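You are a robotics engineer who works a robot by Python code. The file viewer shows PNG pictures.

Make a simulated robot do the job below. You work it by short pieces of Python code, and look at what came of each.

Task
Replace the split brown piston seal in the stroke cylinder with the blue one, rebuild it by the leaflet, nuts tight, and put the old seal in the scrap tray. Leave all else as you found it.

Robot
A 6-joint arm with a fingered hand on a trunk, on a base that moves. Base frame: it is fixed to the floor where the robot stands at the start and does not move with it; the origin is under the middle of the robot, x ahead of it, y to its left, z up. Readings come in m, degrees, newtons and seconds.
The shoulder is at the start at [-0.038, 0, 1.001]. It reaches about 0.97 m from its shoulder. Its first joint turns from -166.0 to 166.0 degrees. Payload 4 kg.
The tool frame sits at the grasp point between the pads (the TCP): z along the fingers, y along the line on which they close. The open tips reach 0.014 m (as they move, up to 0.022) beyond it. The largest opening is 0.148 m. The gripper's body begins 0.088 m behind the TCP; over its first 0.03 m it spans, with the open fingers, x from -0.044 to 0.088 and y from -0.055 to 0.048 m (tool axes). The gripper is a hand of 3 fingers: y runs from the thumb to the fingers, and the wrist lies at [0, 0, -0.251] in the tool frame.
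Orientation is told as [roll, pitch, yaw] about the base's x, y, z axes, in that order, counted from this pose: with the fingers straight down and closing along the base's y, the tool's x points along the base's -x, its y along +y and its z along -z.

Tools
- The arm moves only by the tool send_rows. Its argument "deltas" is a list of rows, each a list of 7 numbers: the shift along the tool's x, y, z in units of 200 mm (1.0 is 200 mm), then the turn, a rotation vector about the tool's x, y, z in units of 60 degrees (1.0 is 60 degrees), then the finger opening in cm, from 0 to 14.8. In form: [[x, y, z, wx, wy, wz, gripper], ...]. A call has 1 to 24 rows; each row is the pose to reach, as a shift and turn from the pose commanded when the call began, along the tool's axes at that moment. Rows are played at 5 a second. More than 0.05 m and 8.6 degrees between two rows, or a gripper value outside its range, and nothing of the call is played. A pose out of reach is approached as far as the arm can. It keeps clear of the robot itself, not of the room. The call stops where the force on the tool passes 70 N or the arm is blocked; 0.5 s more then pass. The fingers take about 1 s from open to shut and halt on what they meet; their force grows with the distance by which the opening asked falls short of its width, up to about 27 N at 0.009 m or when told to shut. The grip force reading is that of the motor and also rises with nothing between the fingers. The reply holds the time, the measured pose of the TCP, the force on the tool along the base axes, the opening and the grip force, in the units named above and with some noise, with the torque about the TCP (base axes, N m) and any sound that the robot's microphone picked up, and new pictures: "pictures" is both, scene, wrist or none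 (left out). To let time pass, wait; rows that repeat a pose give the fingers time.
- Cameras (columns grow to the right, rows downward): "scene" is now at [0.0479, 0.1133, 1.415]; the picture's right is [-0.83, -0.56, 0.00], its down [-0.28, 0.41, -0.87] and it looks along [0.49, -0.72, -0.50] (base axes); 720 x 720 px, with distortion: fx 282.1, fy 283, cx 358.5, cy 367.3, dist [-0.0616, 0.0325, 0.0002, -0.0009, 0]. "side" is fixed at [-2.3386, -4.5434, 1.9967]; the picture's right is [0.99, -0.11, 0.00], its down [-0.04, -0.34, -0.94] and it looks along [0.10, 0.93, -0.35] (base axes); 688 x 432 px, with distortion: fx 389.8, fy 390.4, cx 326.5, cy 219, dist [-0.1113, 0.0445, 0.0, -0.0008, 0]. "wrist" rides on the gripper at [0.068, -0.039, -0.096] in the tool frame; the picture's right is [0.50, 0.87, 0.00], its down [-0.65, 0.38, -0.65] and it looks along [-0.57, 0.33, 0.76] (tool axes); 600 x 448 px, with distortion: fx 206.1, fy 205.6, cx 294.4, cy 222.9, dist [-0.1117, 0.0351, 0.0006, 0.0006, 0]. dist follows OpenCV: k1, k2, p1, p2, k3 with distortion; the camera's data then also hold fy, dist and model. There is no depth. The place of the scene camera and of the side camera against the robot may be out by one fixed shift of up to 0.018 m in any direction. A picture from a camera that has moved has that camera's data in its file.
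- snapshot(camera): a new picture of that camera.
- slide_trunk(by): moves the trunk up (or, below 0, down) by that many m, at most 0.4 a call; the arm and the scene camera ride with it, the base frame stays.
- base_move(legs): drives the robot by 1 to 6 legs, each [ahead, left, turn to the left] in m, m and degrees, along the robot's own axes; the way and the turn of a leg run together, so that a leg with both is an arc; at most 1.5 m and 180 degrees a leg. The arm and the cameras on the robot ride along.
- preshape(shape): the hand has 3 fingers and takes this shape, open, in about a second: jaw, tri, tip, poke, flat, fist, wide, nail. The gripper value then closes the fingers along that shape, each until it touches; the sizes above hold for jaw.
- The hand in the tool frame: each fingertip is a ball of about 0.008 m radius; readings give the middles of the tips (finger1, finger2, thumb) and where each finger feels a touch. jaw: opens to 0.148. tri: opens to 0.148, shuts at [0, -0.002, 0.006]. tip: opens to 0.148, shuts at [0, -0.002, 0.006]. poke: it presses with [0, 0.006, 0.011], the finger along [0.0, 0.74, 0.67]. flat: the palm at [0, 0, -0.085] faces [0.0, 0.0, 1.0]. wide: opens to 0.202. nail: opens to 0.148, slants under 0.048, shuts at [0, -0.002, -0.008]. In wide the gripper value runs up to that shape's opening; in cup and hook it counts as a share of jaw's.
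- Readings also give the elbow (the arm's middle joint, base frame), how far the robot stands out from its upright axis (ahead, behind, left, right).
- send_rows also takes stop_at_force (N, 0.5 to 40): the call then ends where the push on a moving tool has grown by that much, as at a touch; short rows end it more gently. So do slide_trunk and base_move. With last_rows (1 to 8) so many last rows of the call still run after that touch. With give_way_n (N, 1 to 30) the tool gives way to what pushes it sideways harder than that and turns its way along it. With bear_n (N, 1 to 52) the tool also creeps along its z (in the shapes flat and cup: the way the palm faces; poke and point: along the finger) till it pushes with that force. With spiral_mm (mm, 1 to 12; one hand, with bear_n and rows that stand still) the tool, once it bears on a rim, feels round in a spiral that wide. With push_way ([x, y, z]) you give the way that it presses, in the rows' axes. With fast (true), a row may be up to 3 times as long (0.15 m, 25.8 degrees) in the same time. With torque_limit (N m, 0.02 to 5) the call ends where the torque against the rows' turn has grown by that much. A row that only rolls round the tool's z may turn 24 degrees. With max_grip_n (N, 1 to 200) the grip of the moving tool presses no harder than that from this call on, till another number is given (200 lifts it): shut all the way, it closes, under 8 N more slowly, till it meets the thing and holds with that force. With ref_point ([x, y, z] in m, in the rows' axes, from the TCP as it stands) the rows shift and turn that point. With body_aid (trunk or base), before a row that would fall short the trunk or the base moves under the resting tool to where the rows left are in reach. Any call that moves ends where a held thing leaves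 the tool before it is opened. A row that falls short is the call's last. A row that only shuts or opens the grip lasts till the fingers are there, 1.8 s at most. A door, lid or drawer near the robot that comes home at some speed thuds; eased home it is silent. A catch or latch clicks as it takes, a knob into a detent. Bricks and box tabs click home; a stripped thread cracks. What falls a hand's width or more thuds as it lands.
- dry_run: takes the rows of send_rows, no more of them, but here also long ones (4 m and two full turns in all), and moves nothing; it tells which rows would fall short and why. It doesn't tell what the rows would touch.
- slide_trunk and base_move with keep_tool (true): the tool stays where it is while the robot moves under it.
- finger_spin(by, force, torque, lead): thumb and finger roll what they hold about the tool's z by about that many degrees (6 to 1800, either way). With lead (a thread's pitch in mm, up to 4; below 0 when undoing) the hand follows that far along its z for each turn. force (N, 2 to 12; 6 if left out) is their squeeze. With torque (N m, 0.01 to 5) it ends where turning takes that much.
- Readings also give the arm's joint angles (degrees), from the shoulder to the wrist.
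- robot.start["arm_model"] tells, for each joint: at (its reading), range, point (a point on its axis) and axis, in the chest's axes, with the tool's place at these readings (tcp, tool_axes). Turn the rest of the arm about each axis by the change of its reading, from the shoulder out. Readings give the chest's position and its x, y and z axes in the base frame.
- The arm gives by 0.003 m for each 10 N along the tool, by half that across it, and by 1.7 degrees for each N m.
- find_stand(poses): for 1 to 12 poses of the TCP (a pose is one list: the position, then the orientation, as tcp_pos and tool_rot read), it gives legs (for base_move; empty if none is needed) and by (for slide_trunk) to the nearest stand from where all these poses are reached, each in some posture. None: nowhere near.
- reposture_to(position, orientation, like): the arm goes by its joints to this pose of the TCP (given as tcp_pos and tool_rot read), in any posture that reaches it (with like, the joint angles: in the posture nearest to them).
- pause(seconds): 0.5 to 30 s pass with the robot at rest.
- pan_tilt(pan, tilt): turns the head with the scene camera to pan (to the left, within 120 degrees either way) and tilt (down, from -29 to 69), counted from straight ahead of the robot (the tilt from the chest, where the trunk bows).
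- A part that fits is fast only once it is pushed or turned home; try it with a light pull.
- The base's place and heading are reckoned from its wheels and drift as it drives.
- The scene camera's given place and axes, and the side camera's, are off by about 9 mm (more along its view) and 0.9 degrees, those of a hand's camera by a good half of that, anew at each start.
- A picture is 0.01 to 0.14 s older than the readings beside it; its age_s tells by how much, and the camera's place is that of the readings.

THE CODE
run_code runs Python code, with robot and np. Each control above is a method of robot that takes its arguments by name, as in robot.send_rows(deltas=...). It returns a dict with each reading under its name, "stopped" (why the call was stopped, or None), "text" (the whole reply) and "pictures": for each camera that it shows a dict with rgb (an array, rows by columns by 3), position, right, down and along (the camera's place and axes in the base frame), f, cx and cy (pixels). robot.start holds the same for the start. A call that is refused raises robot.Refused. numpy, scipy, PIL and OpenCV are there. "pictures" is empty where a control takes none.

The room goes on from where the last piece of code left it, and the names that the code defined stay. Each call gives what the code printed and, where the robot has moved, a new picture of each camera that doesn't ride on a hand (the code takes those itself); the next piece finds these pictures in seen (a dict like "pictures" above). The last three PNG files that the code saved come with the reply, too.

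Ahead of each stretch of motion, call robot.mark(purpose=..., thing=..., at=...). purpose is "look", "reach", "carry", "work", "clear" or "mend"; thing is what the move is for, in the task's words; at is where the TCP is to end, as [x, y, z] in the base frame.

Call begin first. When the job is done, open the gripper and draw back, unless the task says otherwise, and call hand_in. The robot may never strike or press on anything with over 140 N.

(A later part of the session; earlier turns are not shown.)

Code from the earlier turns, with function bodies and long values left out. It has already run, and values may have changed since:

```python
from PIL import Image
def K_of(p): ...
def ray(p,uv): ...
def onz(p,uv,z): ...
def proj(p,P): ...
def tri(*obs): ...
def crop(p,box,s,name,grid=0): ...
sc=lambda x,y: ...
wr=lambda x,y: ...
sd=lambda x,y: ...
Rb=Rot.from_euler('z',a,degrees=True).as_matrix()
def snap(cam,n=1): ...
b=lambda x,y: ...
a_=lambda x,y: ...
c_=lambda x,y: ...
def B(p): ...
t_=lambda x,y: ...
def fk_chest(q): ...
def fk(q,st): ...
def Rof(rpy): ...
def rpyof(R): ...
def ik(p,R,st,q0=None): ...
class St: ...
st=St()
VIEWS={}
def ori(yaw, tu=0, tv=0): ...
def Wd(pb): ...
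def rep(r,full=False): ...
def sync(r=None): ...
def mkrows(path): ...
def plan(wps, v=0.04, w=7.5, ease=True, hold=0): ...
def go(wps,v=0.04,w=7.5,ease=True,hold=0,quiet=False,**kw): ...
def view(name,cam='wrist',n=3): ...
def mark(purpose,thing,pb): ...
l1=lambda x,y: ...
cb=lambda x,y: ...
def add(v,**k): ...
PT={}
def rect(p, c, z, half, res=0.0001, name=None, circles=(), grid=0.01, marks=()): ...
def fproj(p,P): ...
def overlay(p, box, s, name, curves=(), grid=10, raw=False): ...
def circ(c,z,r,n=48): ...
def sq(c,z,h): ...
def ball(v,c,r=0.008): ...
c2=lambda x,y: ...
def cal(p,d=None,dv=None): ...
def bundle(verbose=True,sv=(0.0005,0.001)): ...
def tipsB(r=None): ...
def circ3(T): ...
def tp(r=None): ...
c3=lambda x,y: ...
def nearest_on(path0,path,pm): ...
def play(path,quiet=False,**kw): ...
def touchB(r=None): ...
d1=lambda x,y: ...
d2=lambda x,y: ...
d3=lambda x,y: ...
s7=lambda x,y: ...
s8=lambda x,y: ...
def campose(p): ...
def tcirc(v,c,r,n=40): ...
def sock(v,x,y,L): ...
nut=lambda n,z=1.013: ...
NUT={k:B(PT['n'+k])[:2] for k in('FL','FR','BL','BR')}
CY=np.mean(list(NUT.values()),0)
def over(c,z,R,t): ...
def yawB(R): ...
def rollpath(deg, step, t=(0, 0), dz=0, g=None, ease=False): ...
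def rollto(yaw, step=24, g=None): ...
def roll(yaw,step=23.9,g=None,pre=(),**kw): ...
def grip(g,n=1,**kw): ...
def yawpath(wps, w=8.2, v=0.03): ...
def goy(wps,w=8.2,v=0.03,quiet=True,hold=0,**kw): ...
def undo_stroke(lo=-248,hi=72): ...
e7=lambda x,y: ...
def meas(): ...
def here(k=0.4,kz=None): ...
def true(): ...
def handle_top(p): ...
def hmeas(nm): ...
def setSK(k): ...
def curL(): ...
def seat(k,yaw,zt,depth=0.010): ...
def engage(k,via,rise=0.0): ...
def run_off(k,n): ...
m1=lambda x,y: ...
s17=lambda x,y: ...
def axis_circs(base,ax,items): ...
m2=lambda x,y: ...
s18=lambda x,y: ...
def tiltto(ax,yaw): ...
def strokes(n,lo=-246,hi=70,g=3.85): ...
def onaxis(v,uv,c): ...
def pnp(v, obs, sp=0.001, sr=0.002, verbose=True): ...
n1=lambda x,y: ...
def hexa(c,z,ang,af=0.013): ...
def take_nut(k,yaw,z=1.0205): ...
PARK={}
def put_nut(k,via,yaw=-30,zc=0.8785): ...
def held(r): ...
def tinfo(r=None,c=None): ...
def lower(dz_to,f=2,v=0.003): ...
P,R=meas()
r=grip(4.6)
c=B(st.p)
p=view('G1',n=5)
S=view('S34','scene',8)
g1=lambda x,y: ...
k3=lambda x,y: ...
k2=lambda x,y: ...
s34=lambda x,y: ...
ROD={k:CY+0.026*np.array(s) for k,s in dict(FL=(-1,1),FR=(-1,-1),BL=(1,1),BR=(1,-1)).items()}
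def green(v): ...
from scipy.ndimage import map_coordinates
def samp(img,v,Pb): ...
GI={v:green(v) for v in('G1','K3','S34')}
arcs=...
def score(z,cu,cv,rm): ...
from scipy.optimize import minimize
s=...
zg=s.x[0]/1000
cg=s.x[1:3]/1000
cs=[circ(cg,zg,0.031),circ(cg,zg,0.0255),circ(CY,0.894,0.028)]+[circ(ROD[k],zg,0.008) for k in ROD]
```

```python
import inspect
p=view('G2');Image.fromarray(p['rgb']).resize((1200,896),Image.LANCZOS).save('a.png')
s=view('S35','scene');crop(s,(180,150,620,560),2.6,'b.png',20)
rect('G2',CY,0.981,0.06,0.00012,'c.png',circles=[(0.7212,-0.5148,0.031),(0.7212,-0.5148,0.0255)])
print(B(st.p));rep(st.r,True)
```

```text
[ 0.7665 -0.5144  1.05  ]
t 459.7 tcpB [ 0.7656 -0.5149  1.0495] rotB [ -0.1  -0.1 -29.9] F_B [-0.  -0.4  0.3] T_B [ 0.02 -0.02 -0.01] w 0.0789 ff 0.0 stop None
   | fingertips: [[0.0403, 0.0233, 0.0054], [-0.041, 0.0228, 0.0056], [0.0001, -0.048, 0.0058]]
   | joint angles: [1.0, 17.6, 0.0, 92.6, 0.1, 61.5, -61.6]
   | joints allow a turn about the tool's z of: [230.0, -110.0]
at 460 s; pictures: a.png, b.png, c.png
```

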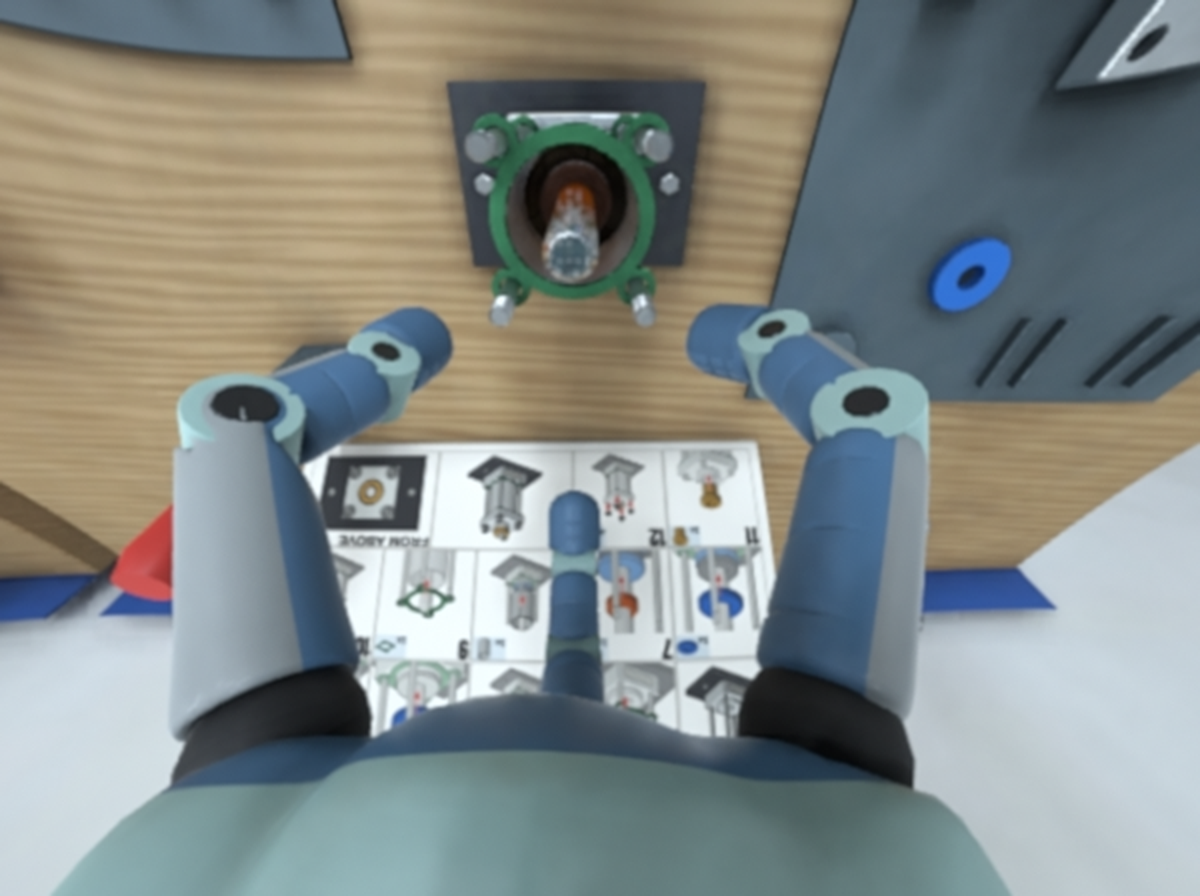

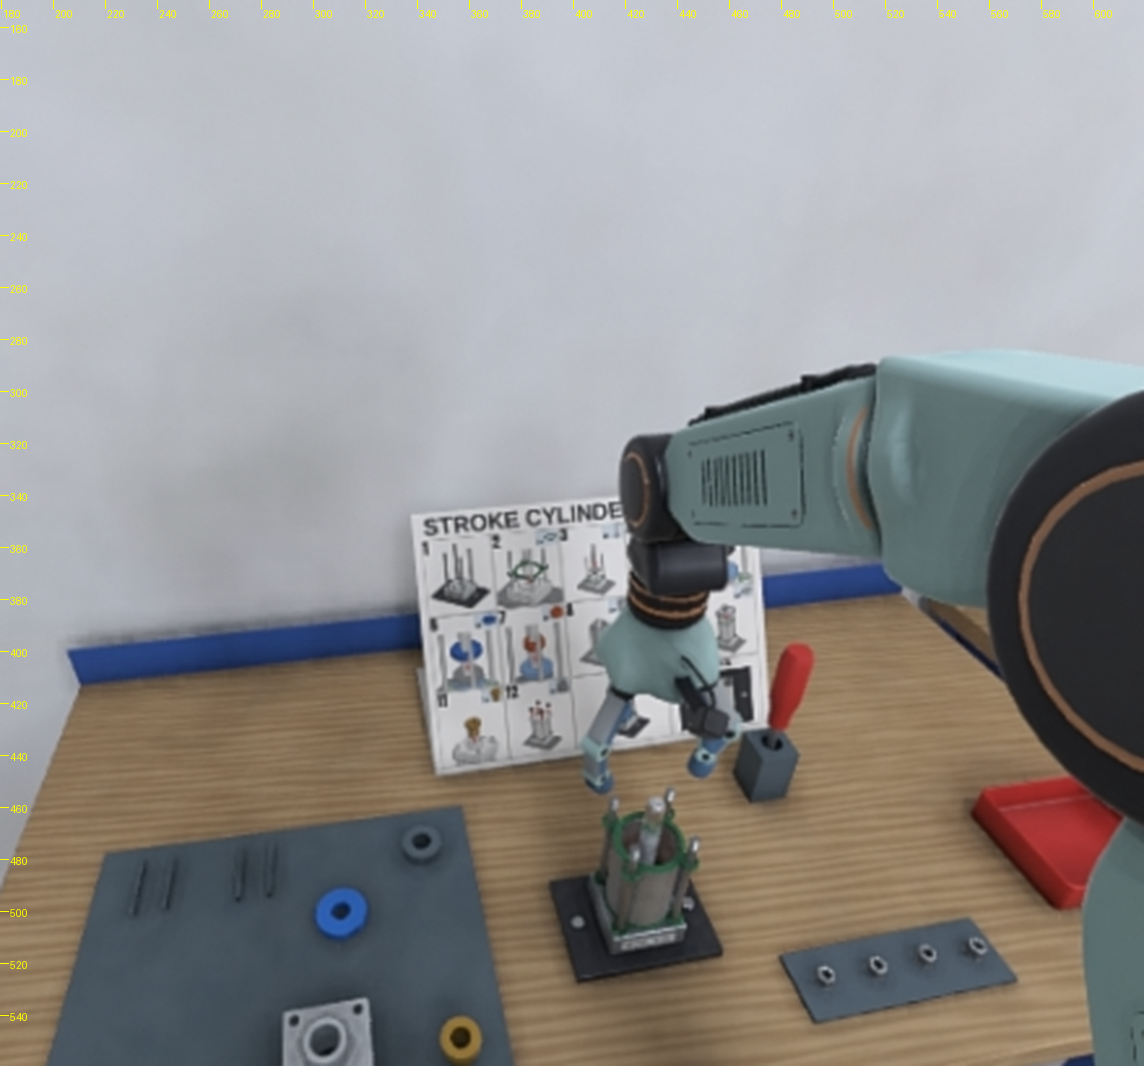

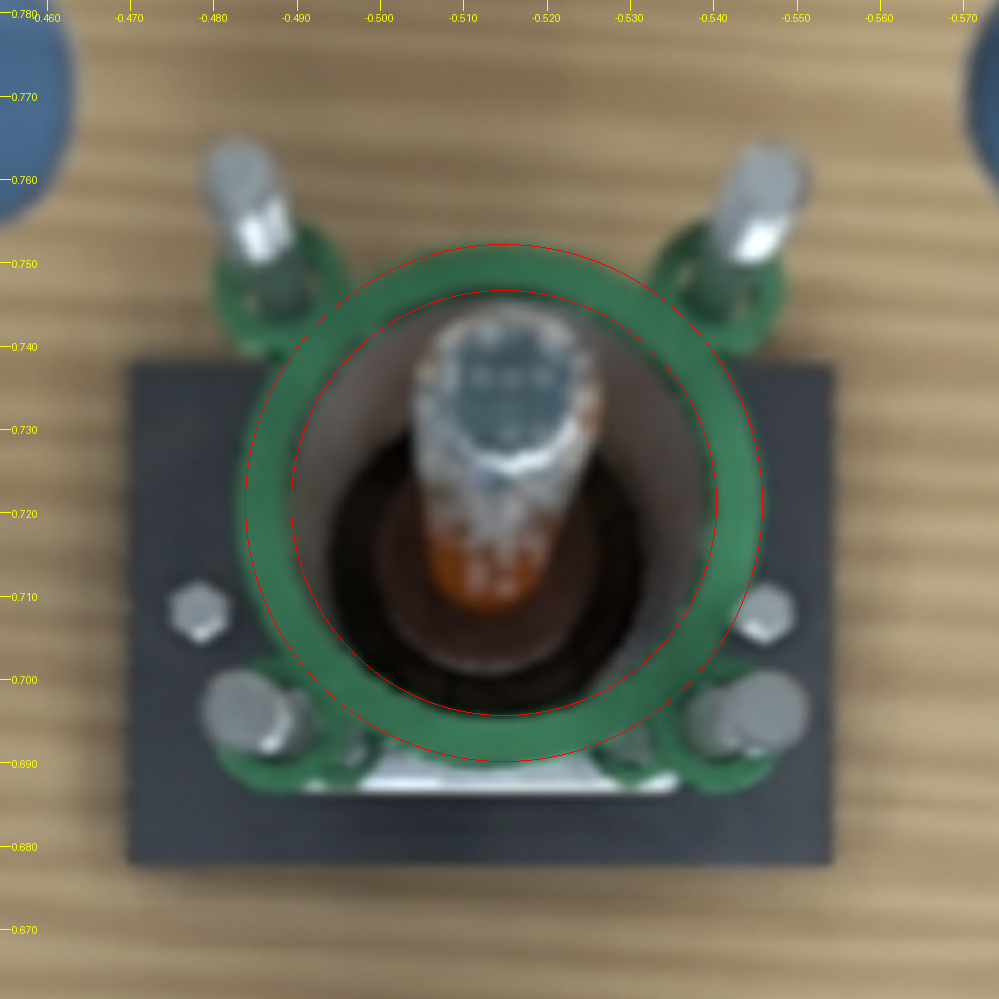

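```python
rect('S35',(0.78,-0.16),0.868,0.13,0.00028,'a.png',grid=0.02)
rect('G2',(0.78,-0.16),0.868,0.13,0.00028,'b.png',grid=0.02)
for n in VIEWS:
    v=VIEWS[n]
    if v['cam']=='wrist':
        pos=B(np.array(v['position']))
        if pos[1]>-0.45: print(n,pos)
```

```text
D6 [ 0.6934 -0.4087  1.2622]
B11 [ 0.5507 -0.3437  1.021 ]
B12 [ 0.5508 -0.3445  0.9849]
K4 [ 0.5726 -0.2643  0.9908]
at 460 s; pictures: a.png, b.png
```

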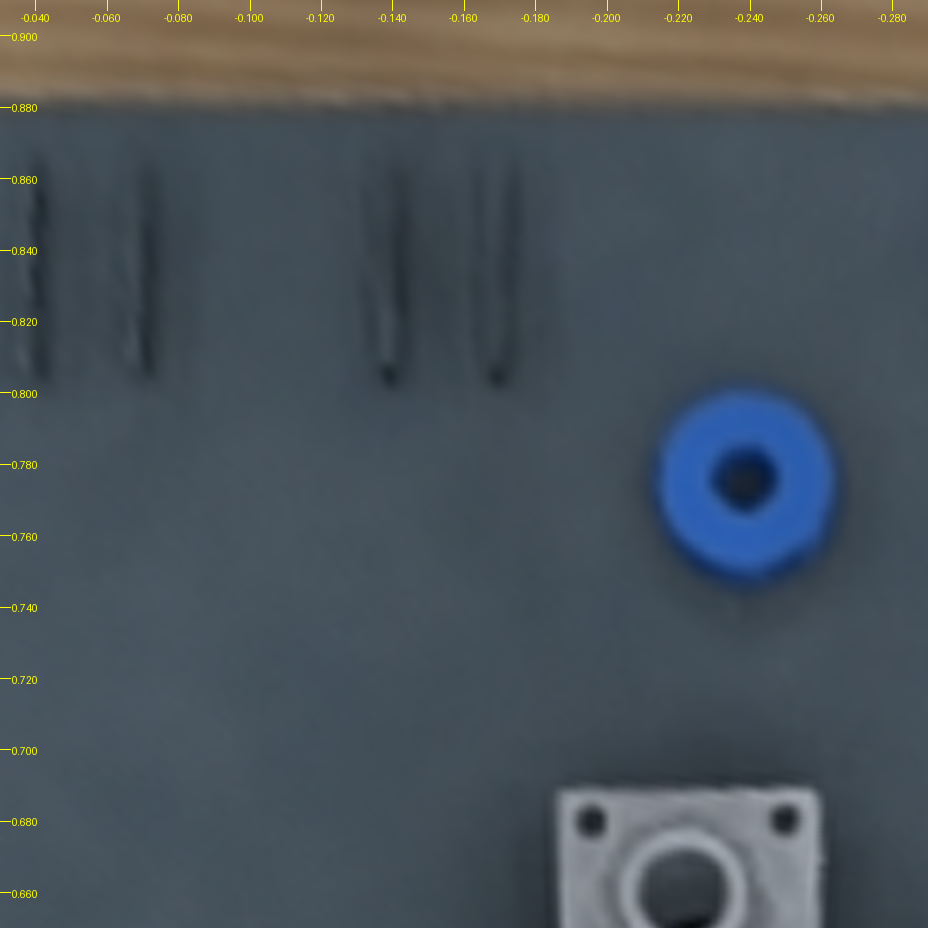

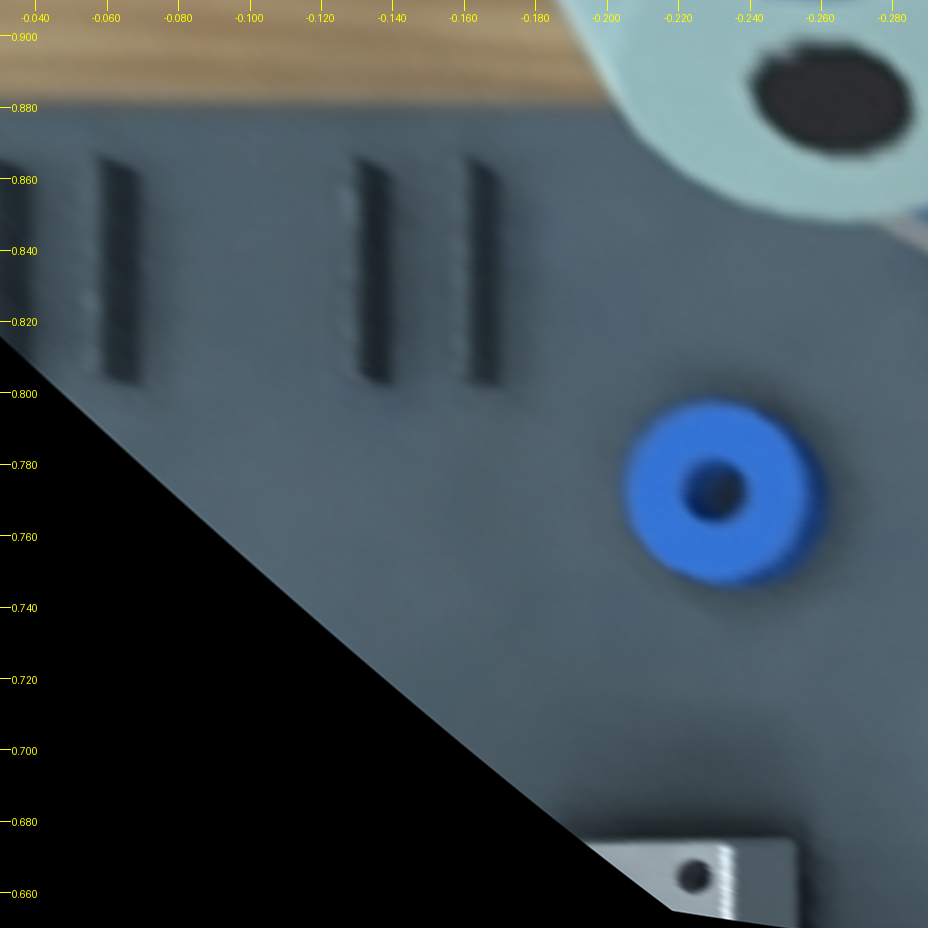

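```python
GC=np.array([0.7212,-0.5148]);GOFF=np.array([0,0.0100])
mark('reach','upper green gasket',[*(GC+GOFF),0.9875])
r=robot.preshape(shape='tip');st.r=r;st.g=14.8;rep(r,True)
r=goy([([*(GC+GOFF),1.045],-5,11),([*(GC+GOFF),1.02],0,9.6),([*(GC+GOFF),0.9875],0,9.6)],v=0.025,hold=1);rep(r,True);tinfo(r,GC)
p=view('G3');crop(p,(150,60,450,330),3.6,'a.png',20)
s=view('S36','scene');crop(s,(380,420,480,540),9,'b.png',10)
```

```text
t 460.6 tcpB [ 0.7659 -0.5149  1.0495] rotB [  0.   -0.1 -29.9] F_B [ 0.3  0.5 -0.8] T_B [0.01 0.   0.04] w 0.1422 ff 0.0 stop None
   | fingertips: [[0.0707, 0.0411, 0.0055], [-0.0692, 0.0407, 0.0061], [0.0, -0.0813, 0.0062]]
   | joint angles: [1.0, 17.6, 0.0, 92.6, 0.0, 61.4, -61.6]
t 462.5 tcpB [ 0.7178 -0.503   0.9891] rotB [ 0.  -0.3 -0.2] F_B [-0.3 -0.5  0. ] T_B [0.01 0.01 0.02] w 0.0954 ff 0.1 stop None
   | fingertips: [[0.0477, 0.0279, 0.0064], [-0.0481, 0.0274, 0.0063], [0.0002, -0.0559, 0.0055]]
   | joint angles: [-0.2, 15.7, 0.0, 107.2, 0.0, 48.7, -90.1]
   | joints allow a turn about the tool's z of: [260.0, -80.0]
   tip r 0.0636 az  142 z 0.9833
   tip r 0.0601 az   40 z 0.9839
   tip r 0.0445 az  -93 z 0.9844
at 463 s; pictures: scene, side, a.png, b.png
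```

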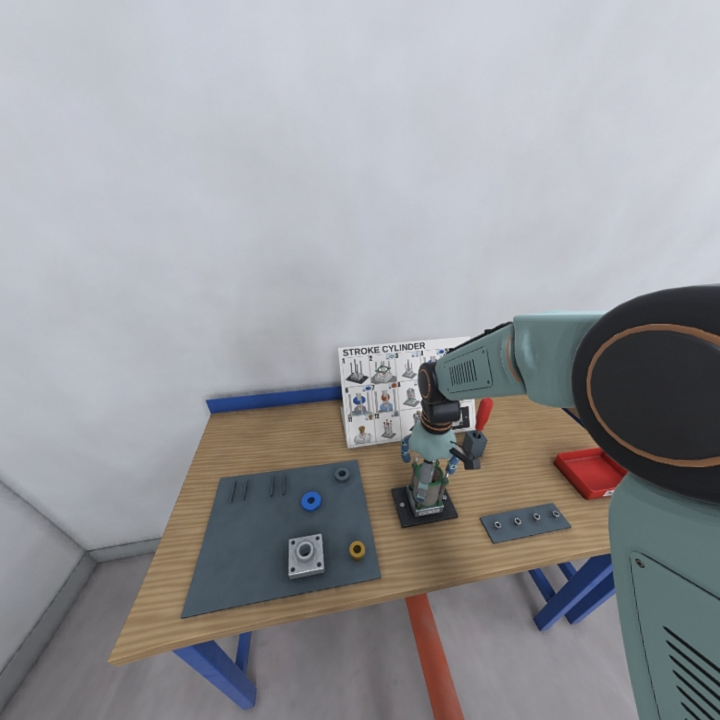

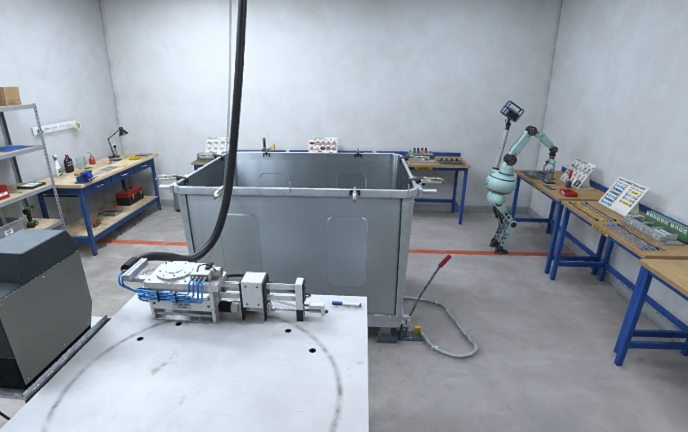

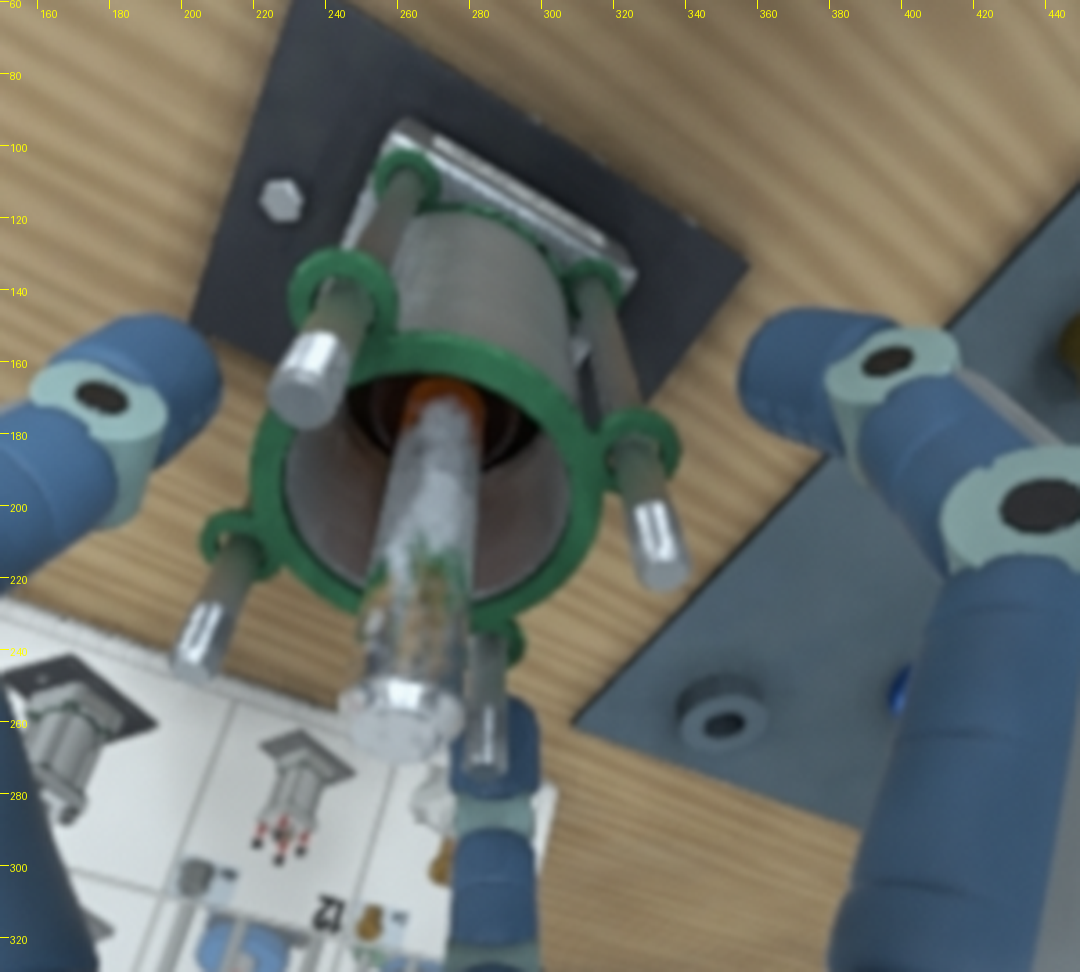

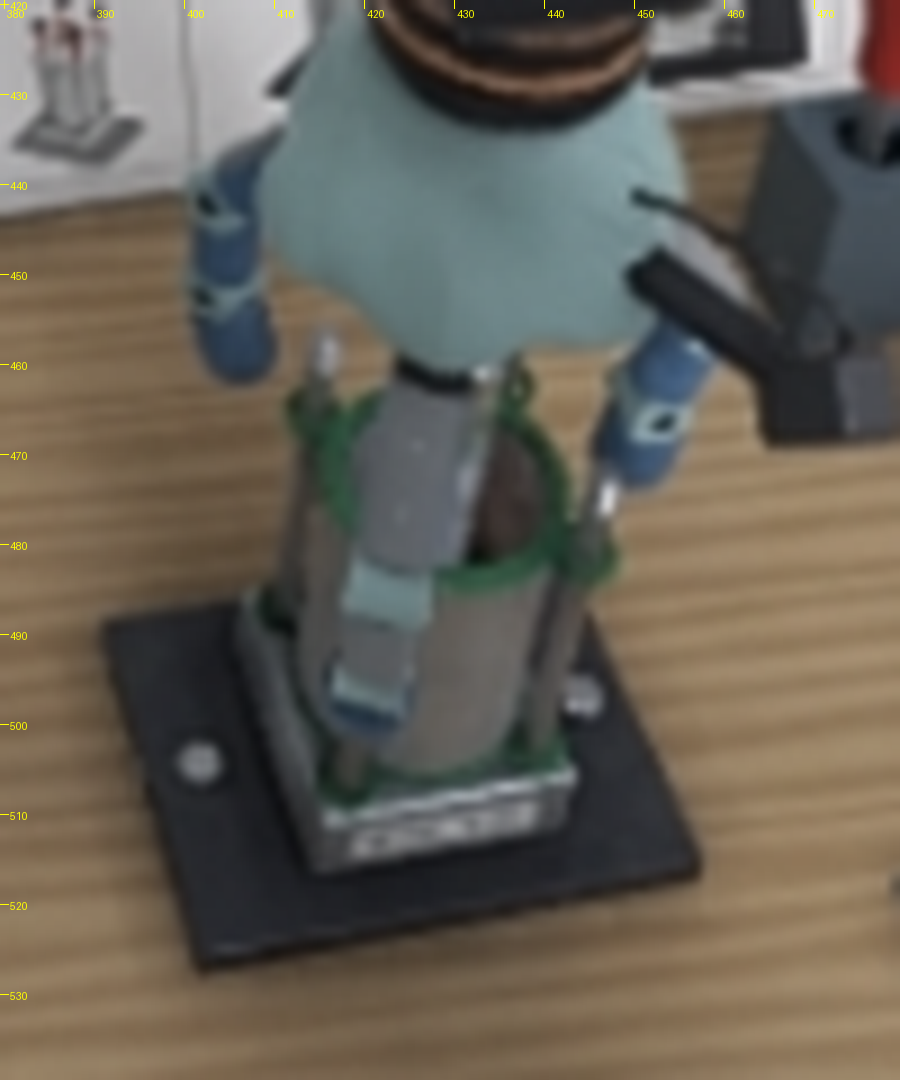

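```python
P,R=true()
px=lambda x,y,box,s:(box[0]+x/s-.5,box[1]+y/s-.5)
bx=(150,60)
print('pred',{k:fproj(cal('G3'),PT[k][None])[0].round(1) for k in ['boltR','plFL','plBR','matBR','ring']})
obs=[('boltR',px(281,200,bx,3.6)),('plFL',px(750,265,bx,3.6)),('plBR',px(187,331,bx,3.6)),('matBR',px(569,723,bx,3.6)),('ring',px(724,723,bx,3.6))]
print(obs)
pnp('G3',obs,sp=0.002,sr=0.003)
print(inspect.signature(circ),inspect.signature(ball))
cv=[circ(GC,0.031,0.9825),circ(GC,0.0255,0.9825)]+[circ(ROD[k],0.008,0.9825) for k in ROD]+[circ(ROD[k],0.004,1.012) for k in ROD]
overlay('G3',(170,110,400,300),5,'a.png',cv,20)
```

```text
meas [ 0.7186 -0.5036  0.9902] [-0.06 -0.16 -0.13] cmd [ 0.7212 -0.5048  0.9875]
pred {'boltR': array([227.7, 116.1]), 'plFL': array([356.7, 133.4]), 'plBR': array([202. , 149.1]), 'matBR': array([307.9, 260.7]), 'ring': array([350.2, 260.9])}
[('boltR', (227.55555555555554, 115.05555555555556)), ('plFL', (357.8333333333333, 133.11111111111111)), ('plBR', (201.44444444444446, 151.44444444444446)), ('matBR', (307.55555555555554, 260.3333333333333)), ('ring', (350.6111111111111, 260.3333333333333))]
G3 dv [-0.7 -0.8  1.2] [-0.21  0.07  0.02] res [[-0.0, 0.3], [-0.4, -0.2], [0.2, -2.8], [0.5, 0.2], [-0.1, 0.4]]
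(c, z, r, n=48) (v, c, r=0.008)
at 463 s; pictures: a.png
```

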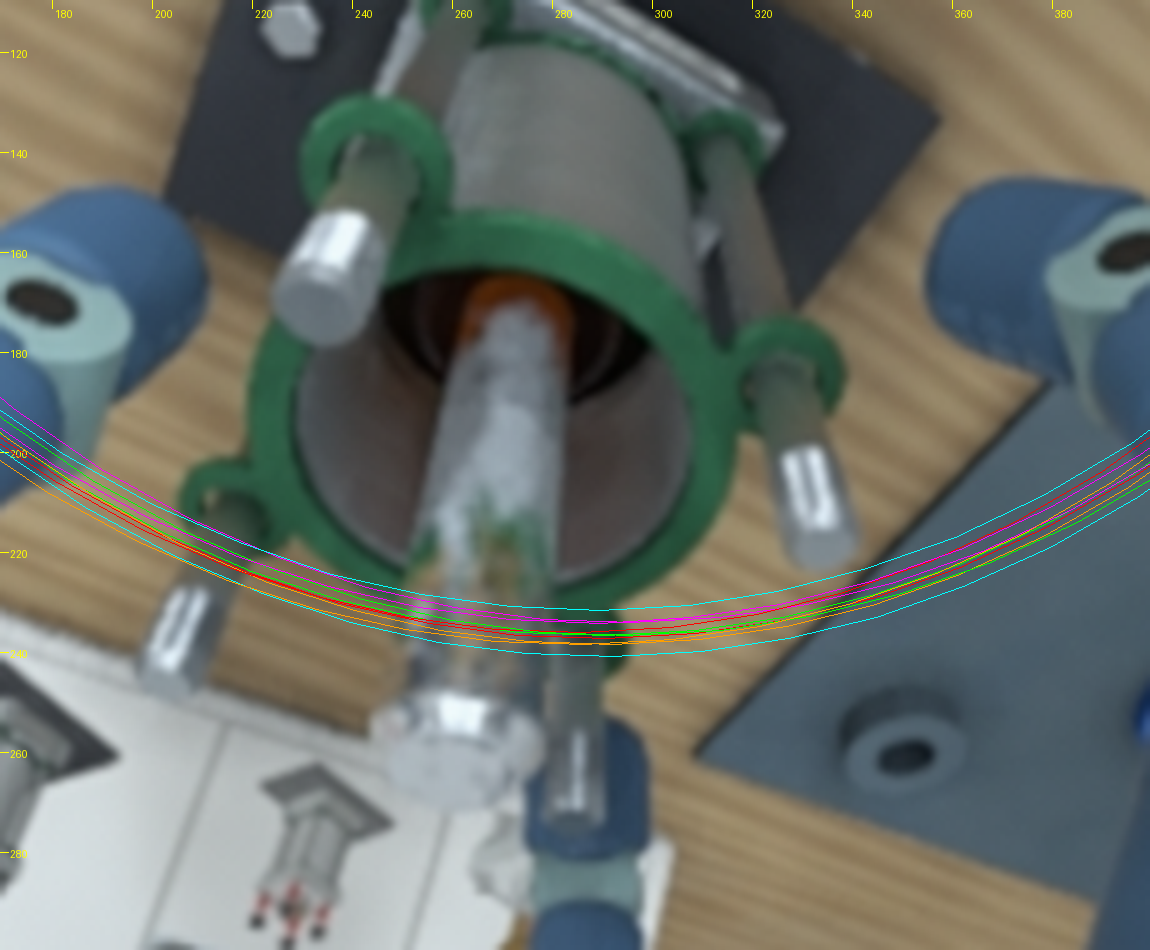

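```python
cv=[circ(GC,0.9825,0.031),circ(GC,0.9825,0.0255)]+[circ(ROD[k],0.9825,0.008) for k in ROD]+[circ(ROD[k],1.012,0.004) for k in ROD]
overlay('G3',(170,110,400,300),5,'a.png',cv,20)
def tcpfrom(nm):
    # TCP pose implied by the refined camera pose
    p=VIEWS[nm];q0=cal(p);q1=cal(nm)
    P,R=campose(nm)
    A0_=np.array([q0['right'],q0['down'],q0['along']]).T;A1=np.array([q1['right'],q1['down'],q1['along']]).T
    D=A1@A0_.T
    P1=q1['position']+D@(P-q0['position'])
    return B(P1),rpyof(Rb.T@D@R)
print(B(campose('G3')[0]),tcpfrom('G3'))
```

```text
[ 0.7182 -0.5039  0.9905] (array([ 0.719 , -0.504 ,  0.9894]), array([ 0.049 , -0.1649, -0.0531]))
at 463 s; pictures: a.png
```

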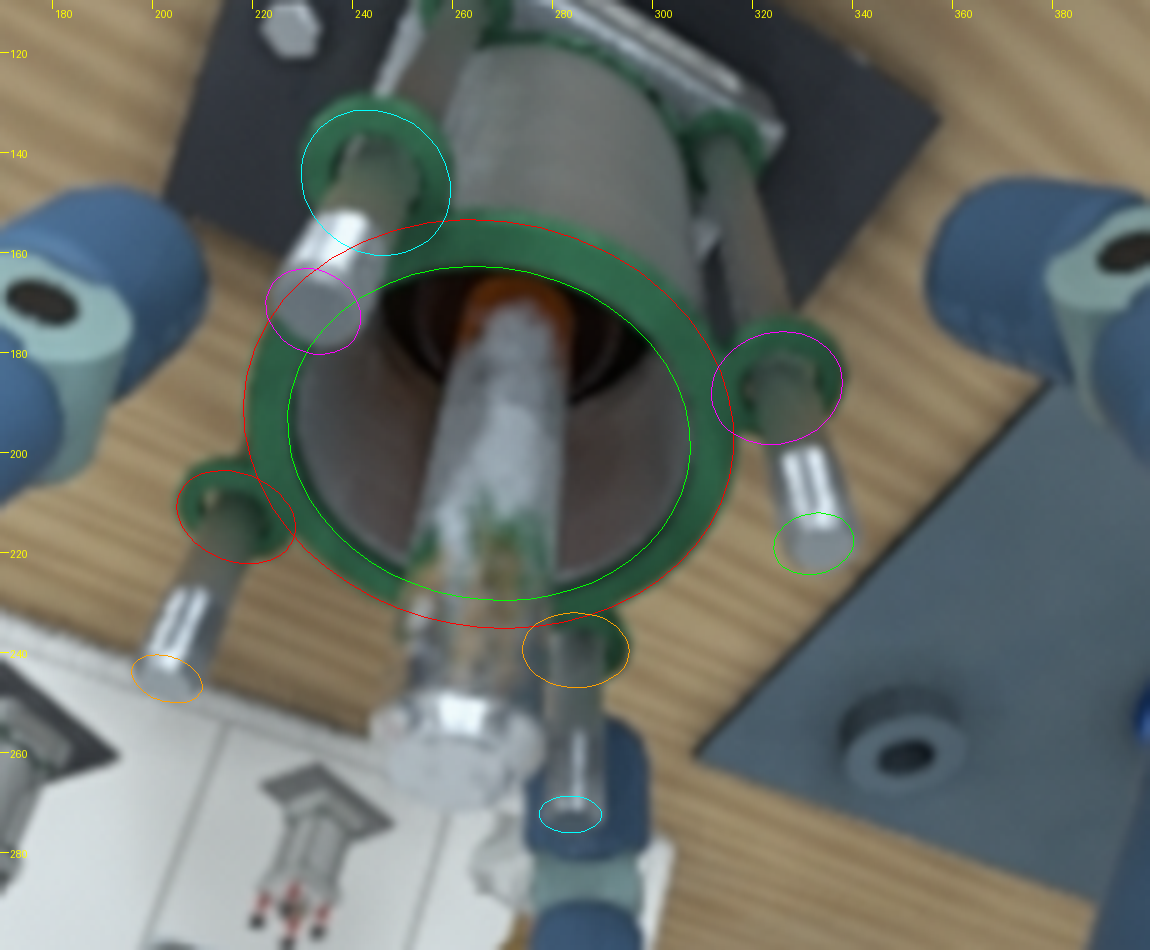

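```python
st.p=Wd([0.7189,-0.5038,0.9897])
r=go([([*(GC+GOFF),0.9873],ori(0),8.7)],v=0.002,ease=False,quiet=True,max_grip_n=6)
r=grip(6.5,3,max_grip_n=6);rep(r,True);tinfo(r,GC)
p=view('G4');crop(p,(170,110,400,300),5,'a.png',20)
```

```text
t 464.5 tcpB [ 0.721  -0.5039  0.9856] rotB [ 0.  -0.3 -0.2] F_B [ 0.1 -0.7 -0.1] T_B [ 0.04 -0.    0.02] w 0.0726 ff 5.9 stop None
   | mean force: [-0.49, -0.08, 0.02]
   | fingertips: [[0.0394, 0.0216, 0.0058], [-0.0376, 0.0224, 0.005], [-0.0002, -0.0453, 0.0055]]
   | touch: [[0.0346, 0.0186, 0.0069], [-0.0328, 0.0181, 0.0062], [0.0002, -0.039, 0.0061]]
   | joint angles: [0.0, 16.3, 0.0, 106.7, 0.0, 48.5, -90.3]
   | joints allow a turn about the tool's z of: [260.0, -80.0]
   tip r 0.0502 az  140 z 0.9804 | touch r 0.0445 az  139 z 0.9793
   tip r 0.0506 az   40 z 0.9816 | touch r 0.0442 az   40 z 0.9804
   tip r 0.0348 az  -88 z 0.9809 | touch r 0.0285 az  -89 z 0.9803
at 465 s; pictures: scene, side, a.png
```

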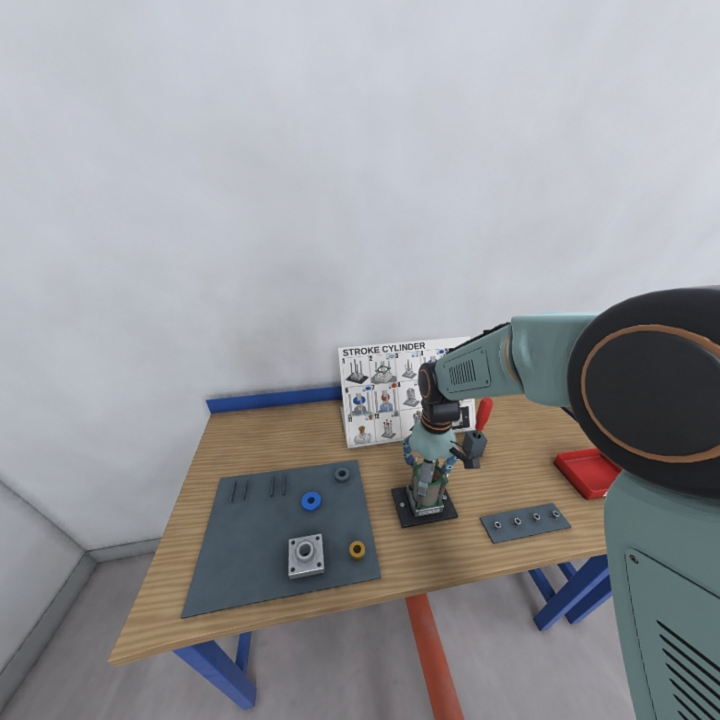

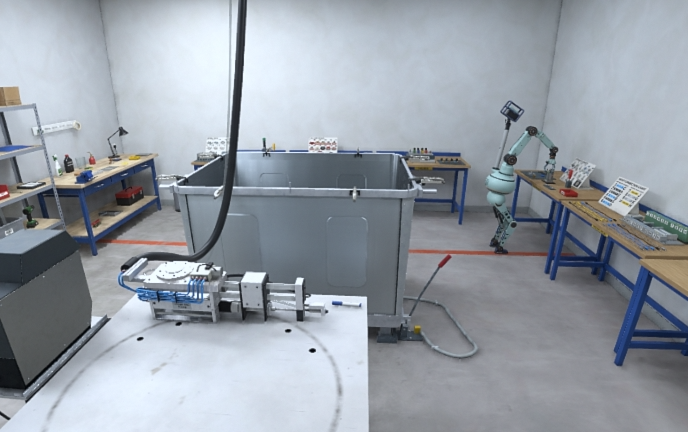

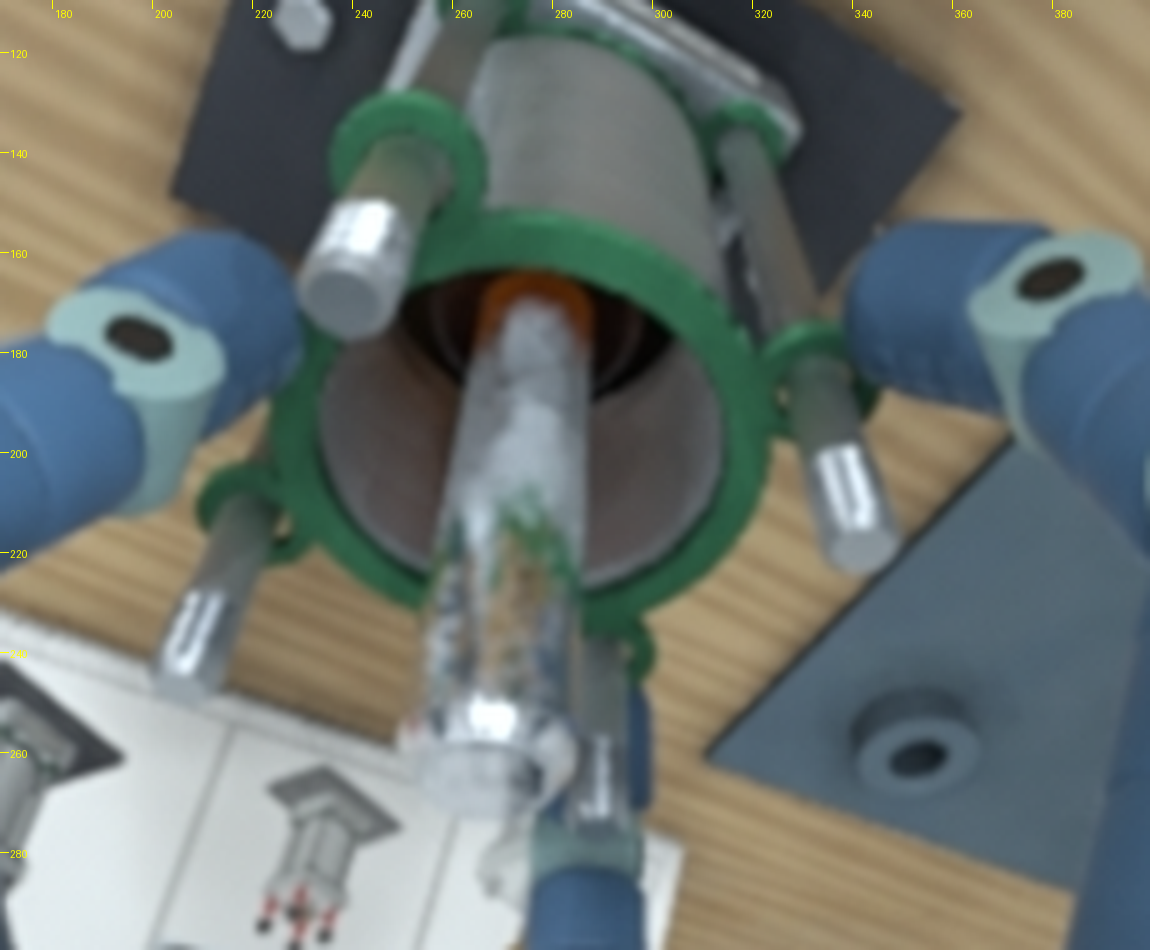

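```python
mark('carry','upper green gasket',[0.832,-0.1435,0.883])
c=B(st.p)
r=go([([c[0],c[1],1.003],None,st.g)],v=0.004,ease=False,stop_at_force=4,quiet=True);rep(r,True)
p=view('G5');crop(p,(170,110,400,300),5,'a.png',20)
```

```text
t 465.7 tcpB [ 0.7197 -0.5048  1.0016] rotB [ 0.  -0.3 -0.2] F_B [-0.6 -0.  -0.5] T_B [ 0.01 -0.02  0.  ] w 0.0726 ff 6.0 stop None
   | fingertips: [[0.0394, 0.0216, 0.0058], [-0.0376, 0.0224, 0.005], [-0.0002, -0.0453, 0.0055]]
   | touch: [[0.0345, 0.0198, 0.0058], [-0.0332, 0.0194, 0.0058], [0.0001, -0.039, 0.0057]]
   | joint angles: [0.0, 15.0, 0.0, 105.9, 0.0, 50.7, -90.3]
   | joints allow a turn about the tool's z of: [260.0, -80.0]
at 466 s; pictures: scene, side, a.png
```

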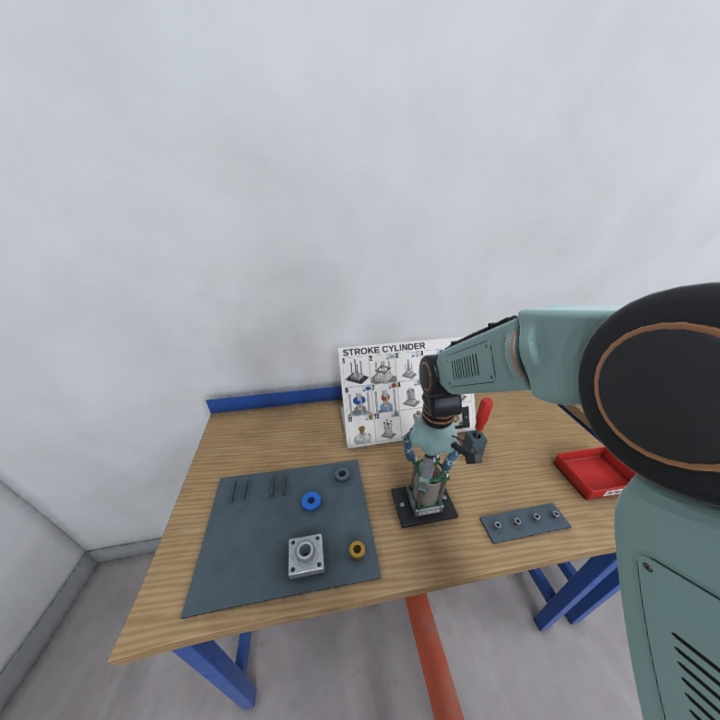

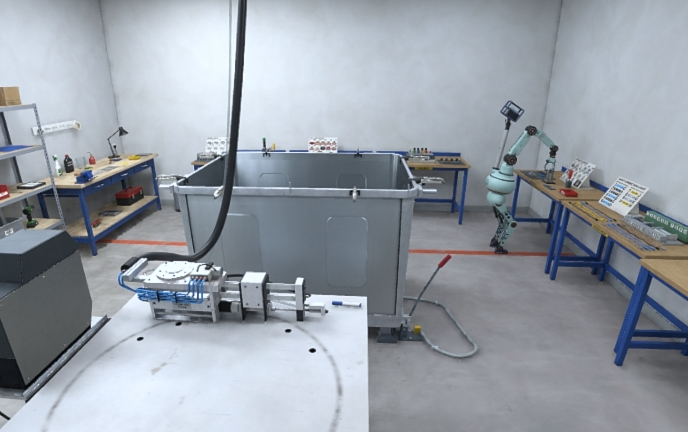

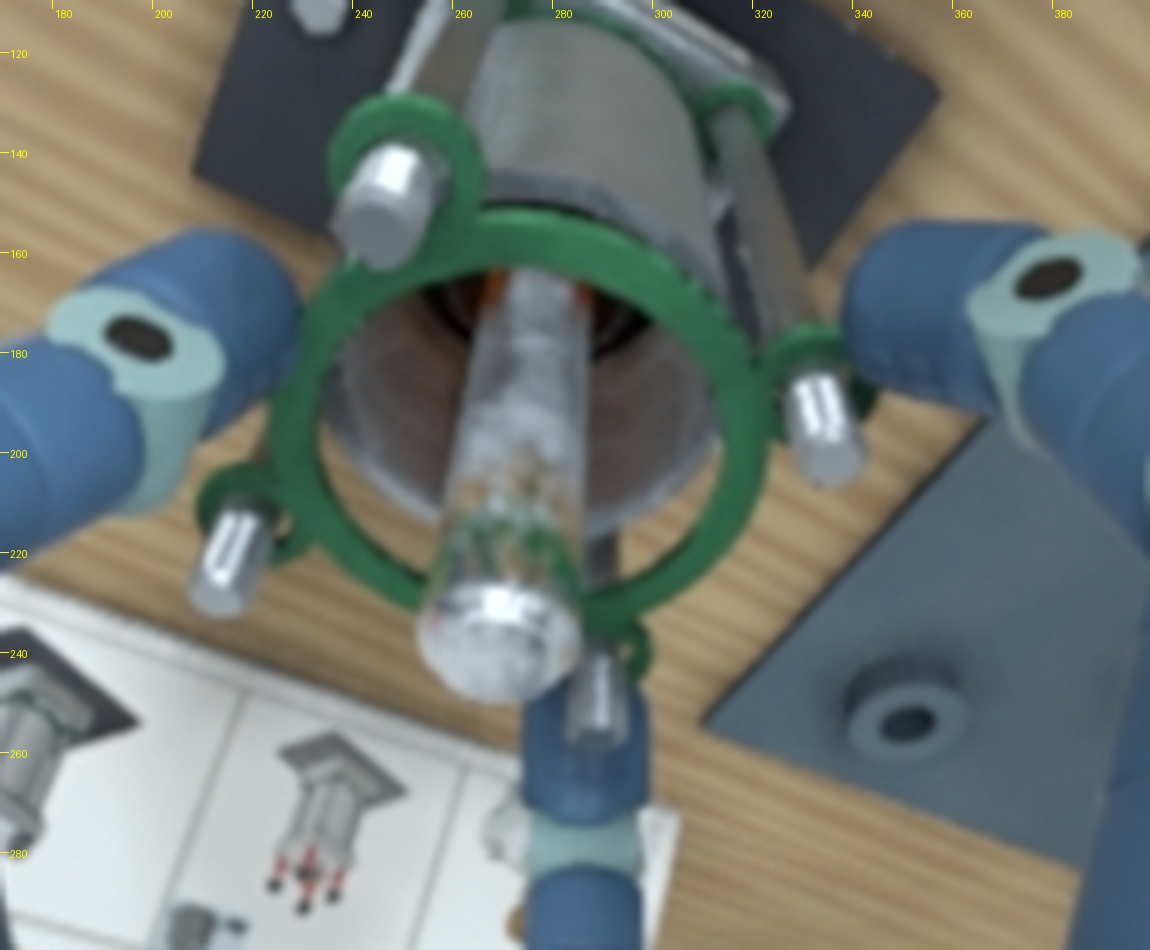

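```python
RIB=np.array([0.832,-0.1535]);tg=RIB+GOFF
r=go([([c[0],c[1],1.032],None,st.g)],v=0.008,ease=False,quiet=True)
r=goy([([c[0],c[1],1.062],0),([c[0]+0.03,c[1]+0.10,1.065],0),([tg[0]-0.005,tg[1]-0.02,0.94],0),([*tg,0.897],0)],v=0.035,hold=1);rep(r,True);true()
p=view('G6');Image.fromarray(p['rgb']).resize((1200,896),Image.LANCZOS).save('a.png')
rect('G6',RIB,0.873,0.06,0.00013,'b.png',circles=[(*RIB,0.031)])
```

```text
t 470.2 tcpB [ 0.8337 -0.1448  0.8958] rotB [-0.  -0.2 -0.2] F_B [-0.1  0.7 -0.6] T_B [-0.02 -0.01 -0.03] w 0.0728 ff 6.2 stop None
   | fingertips: [[0.0385, 0.0211, 0.0064], [-0.0376, 0.0224, 0.005], [-0.0002, -0.0453, 0.0055]]
   | touch: [[0.0343, 0.0189, 0.006], [-0.0327, 0.0184, 0.0069], [-0.0004, -0.0389, 0.0055]]
   | joint angles: [-32.2, 56.8, 0.0, 48.4, -4.9, 67.8, -56.5]
   | joints allow a turn about the tool's z of: [230.0, -110.0]
   meas [ 0.8348 -0.1454  0.8972] [ 0.   -0.15 -0.14] cmd [ 0.832  -0.1435  0.897 ]
at 470 s; pictures: scene, side, a.png, b.png
```

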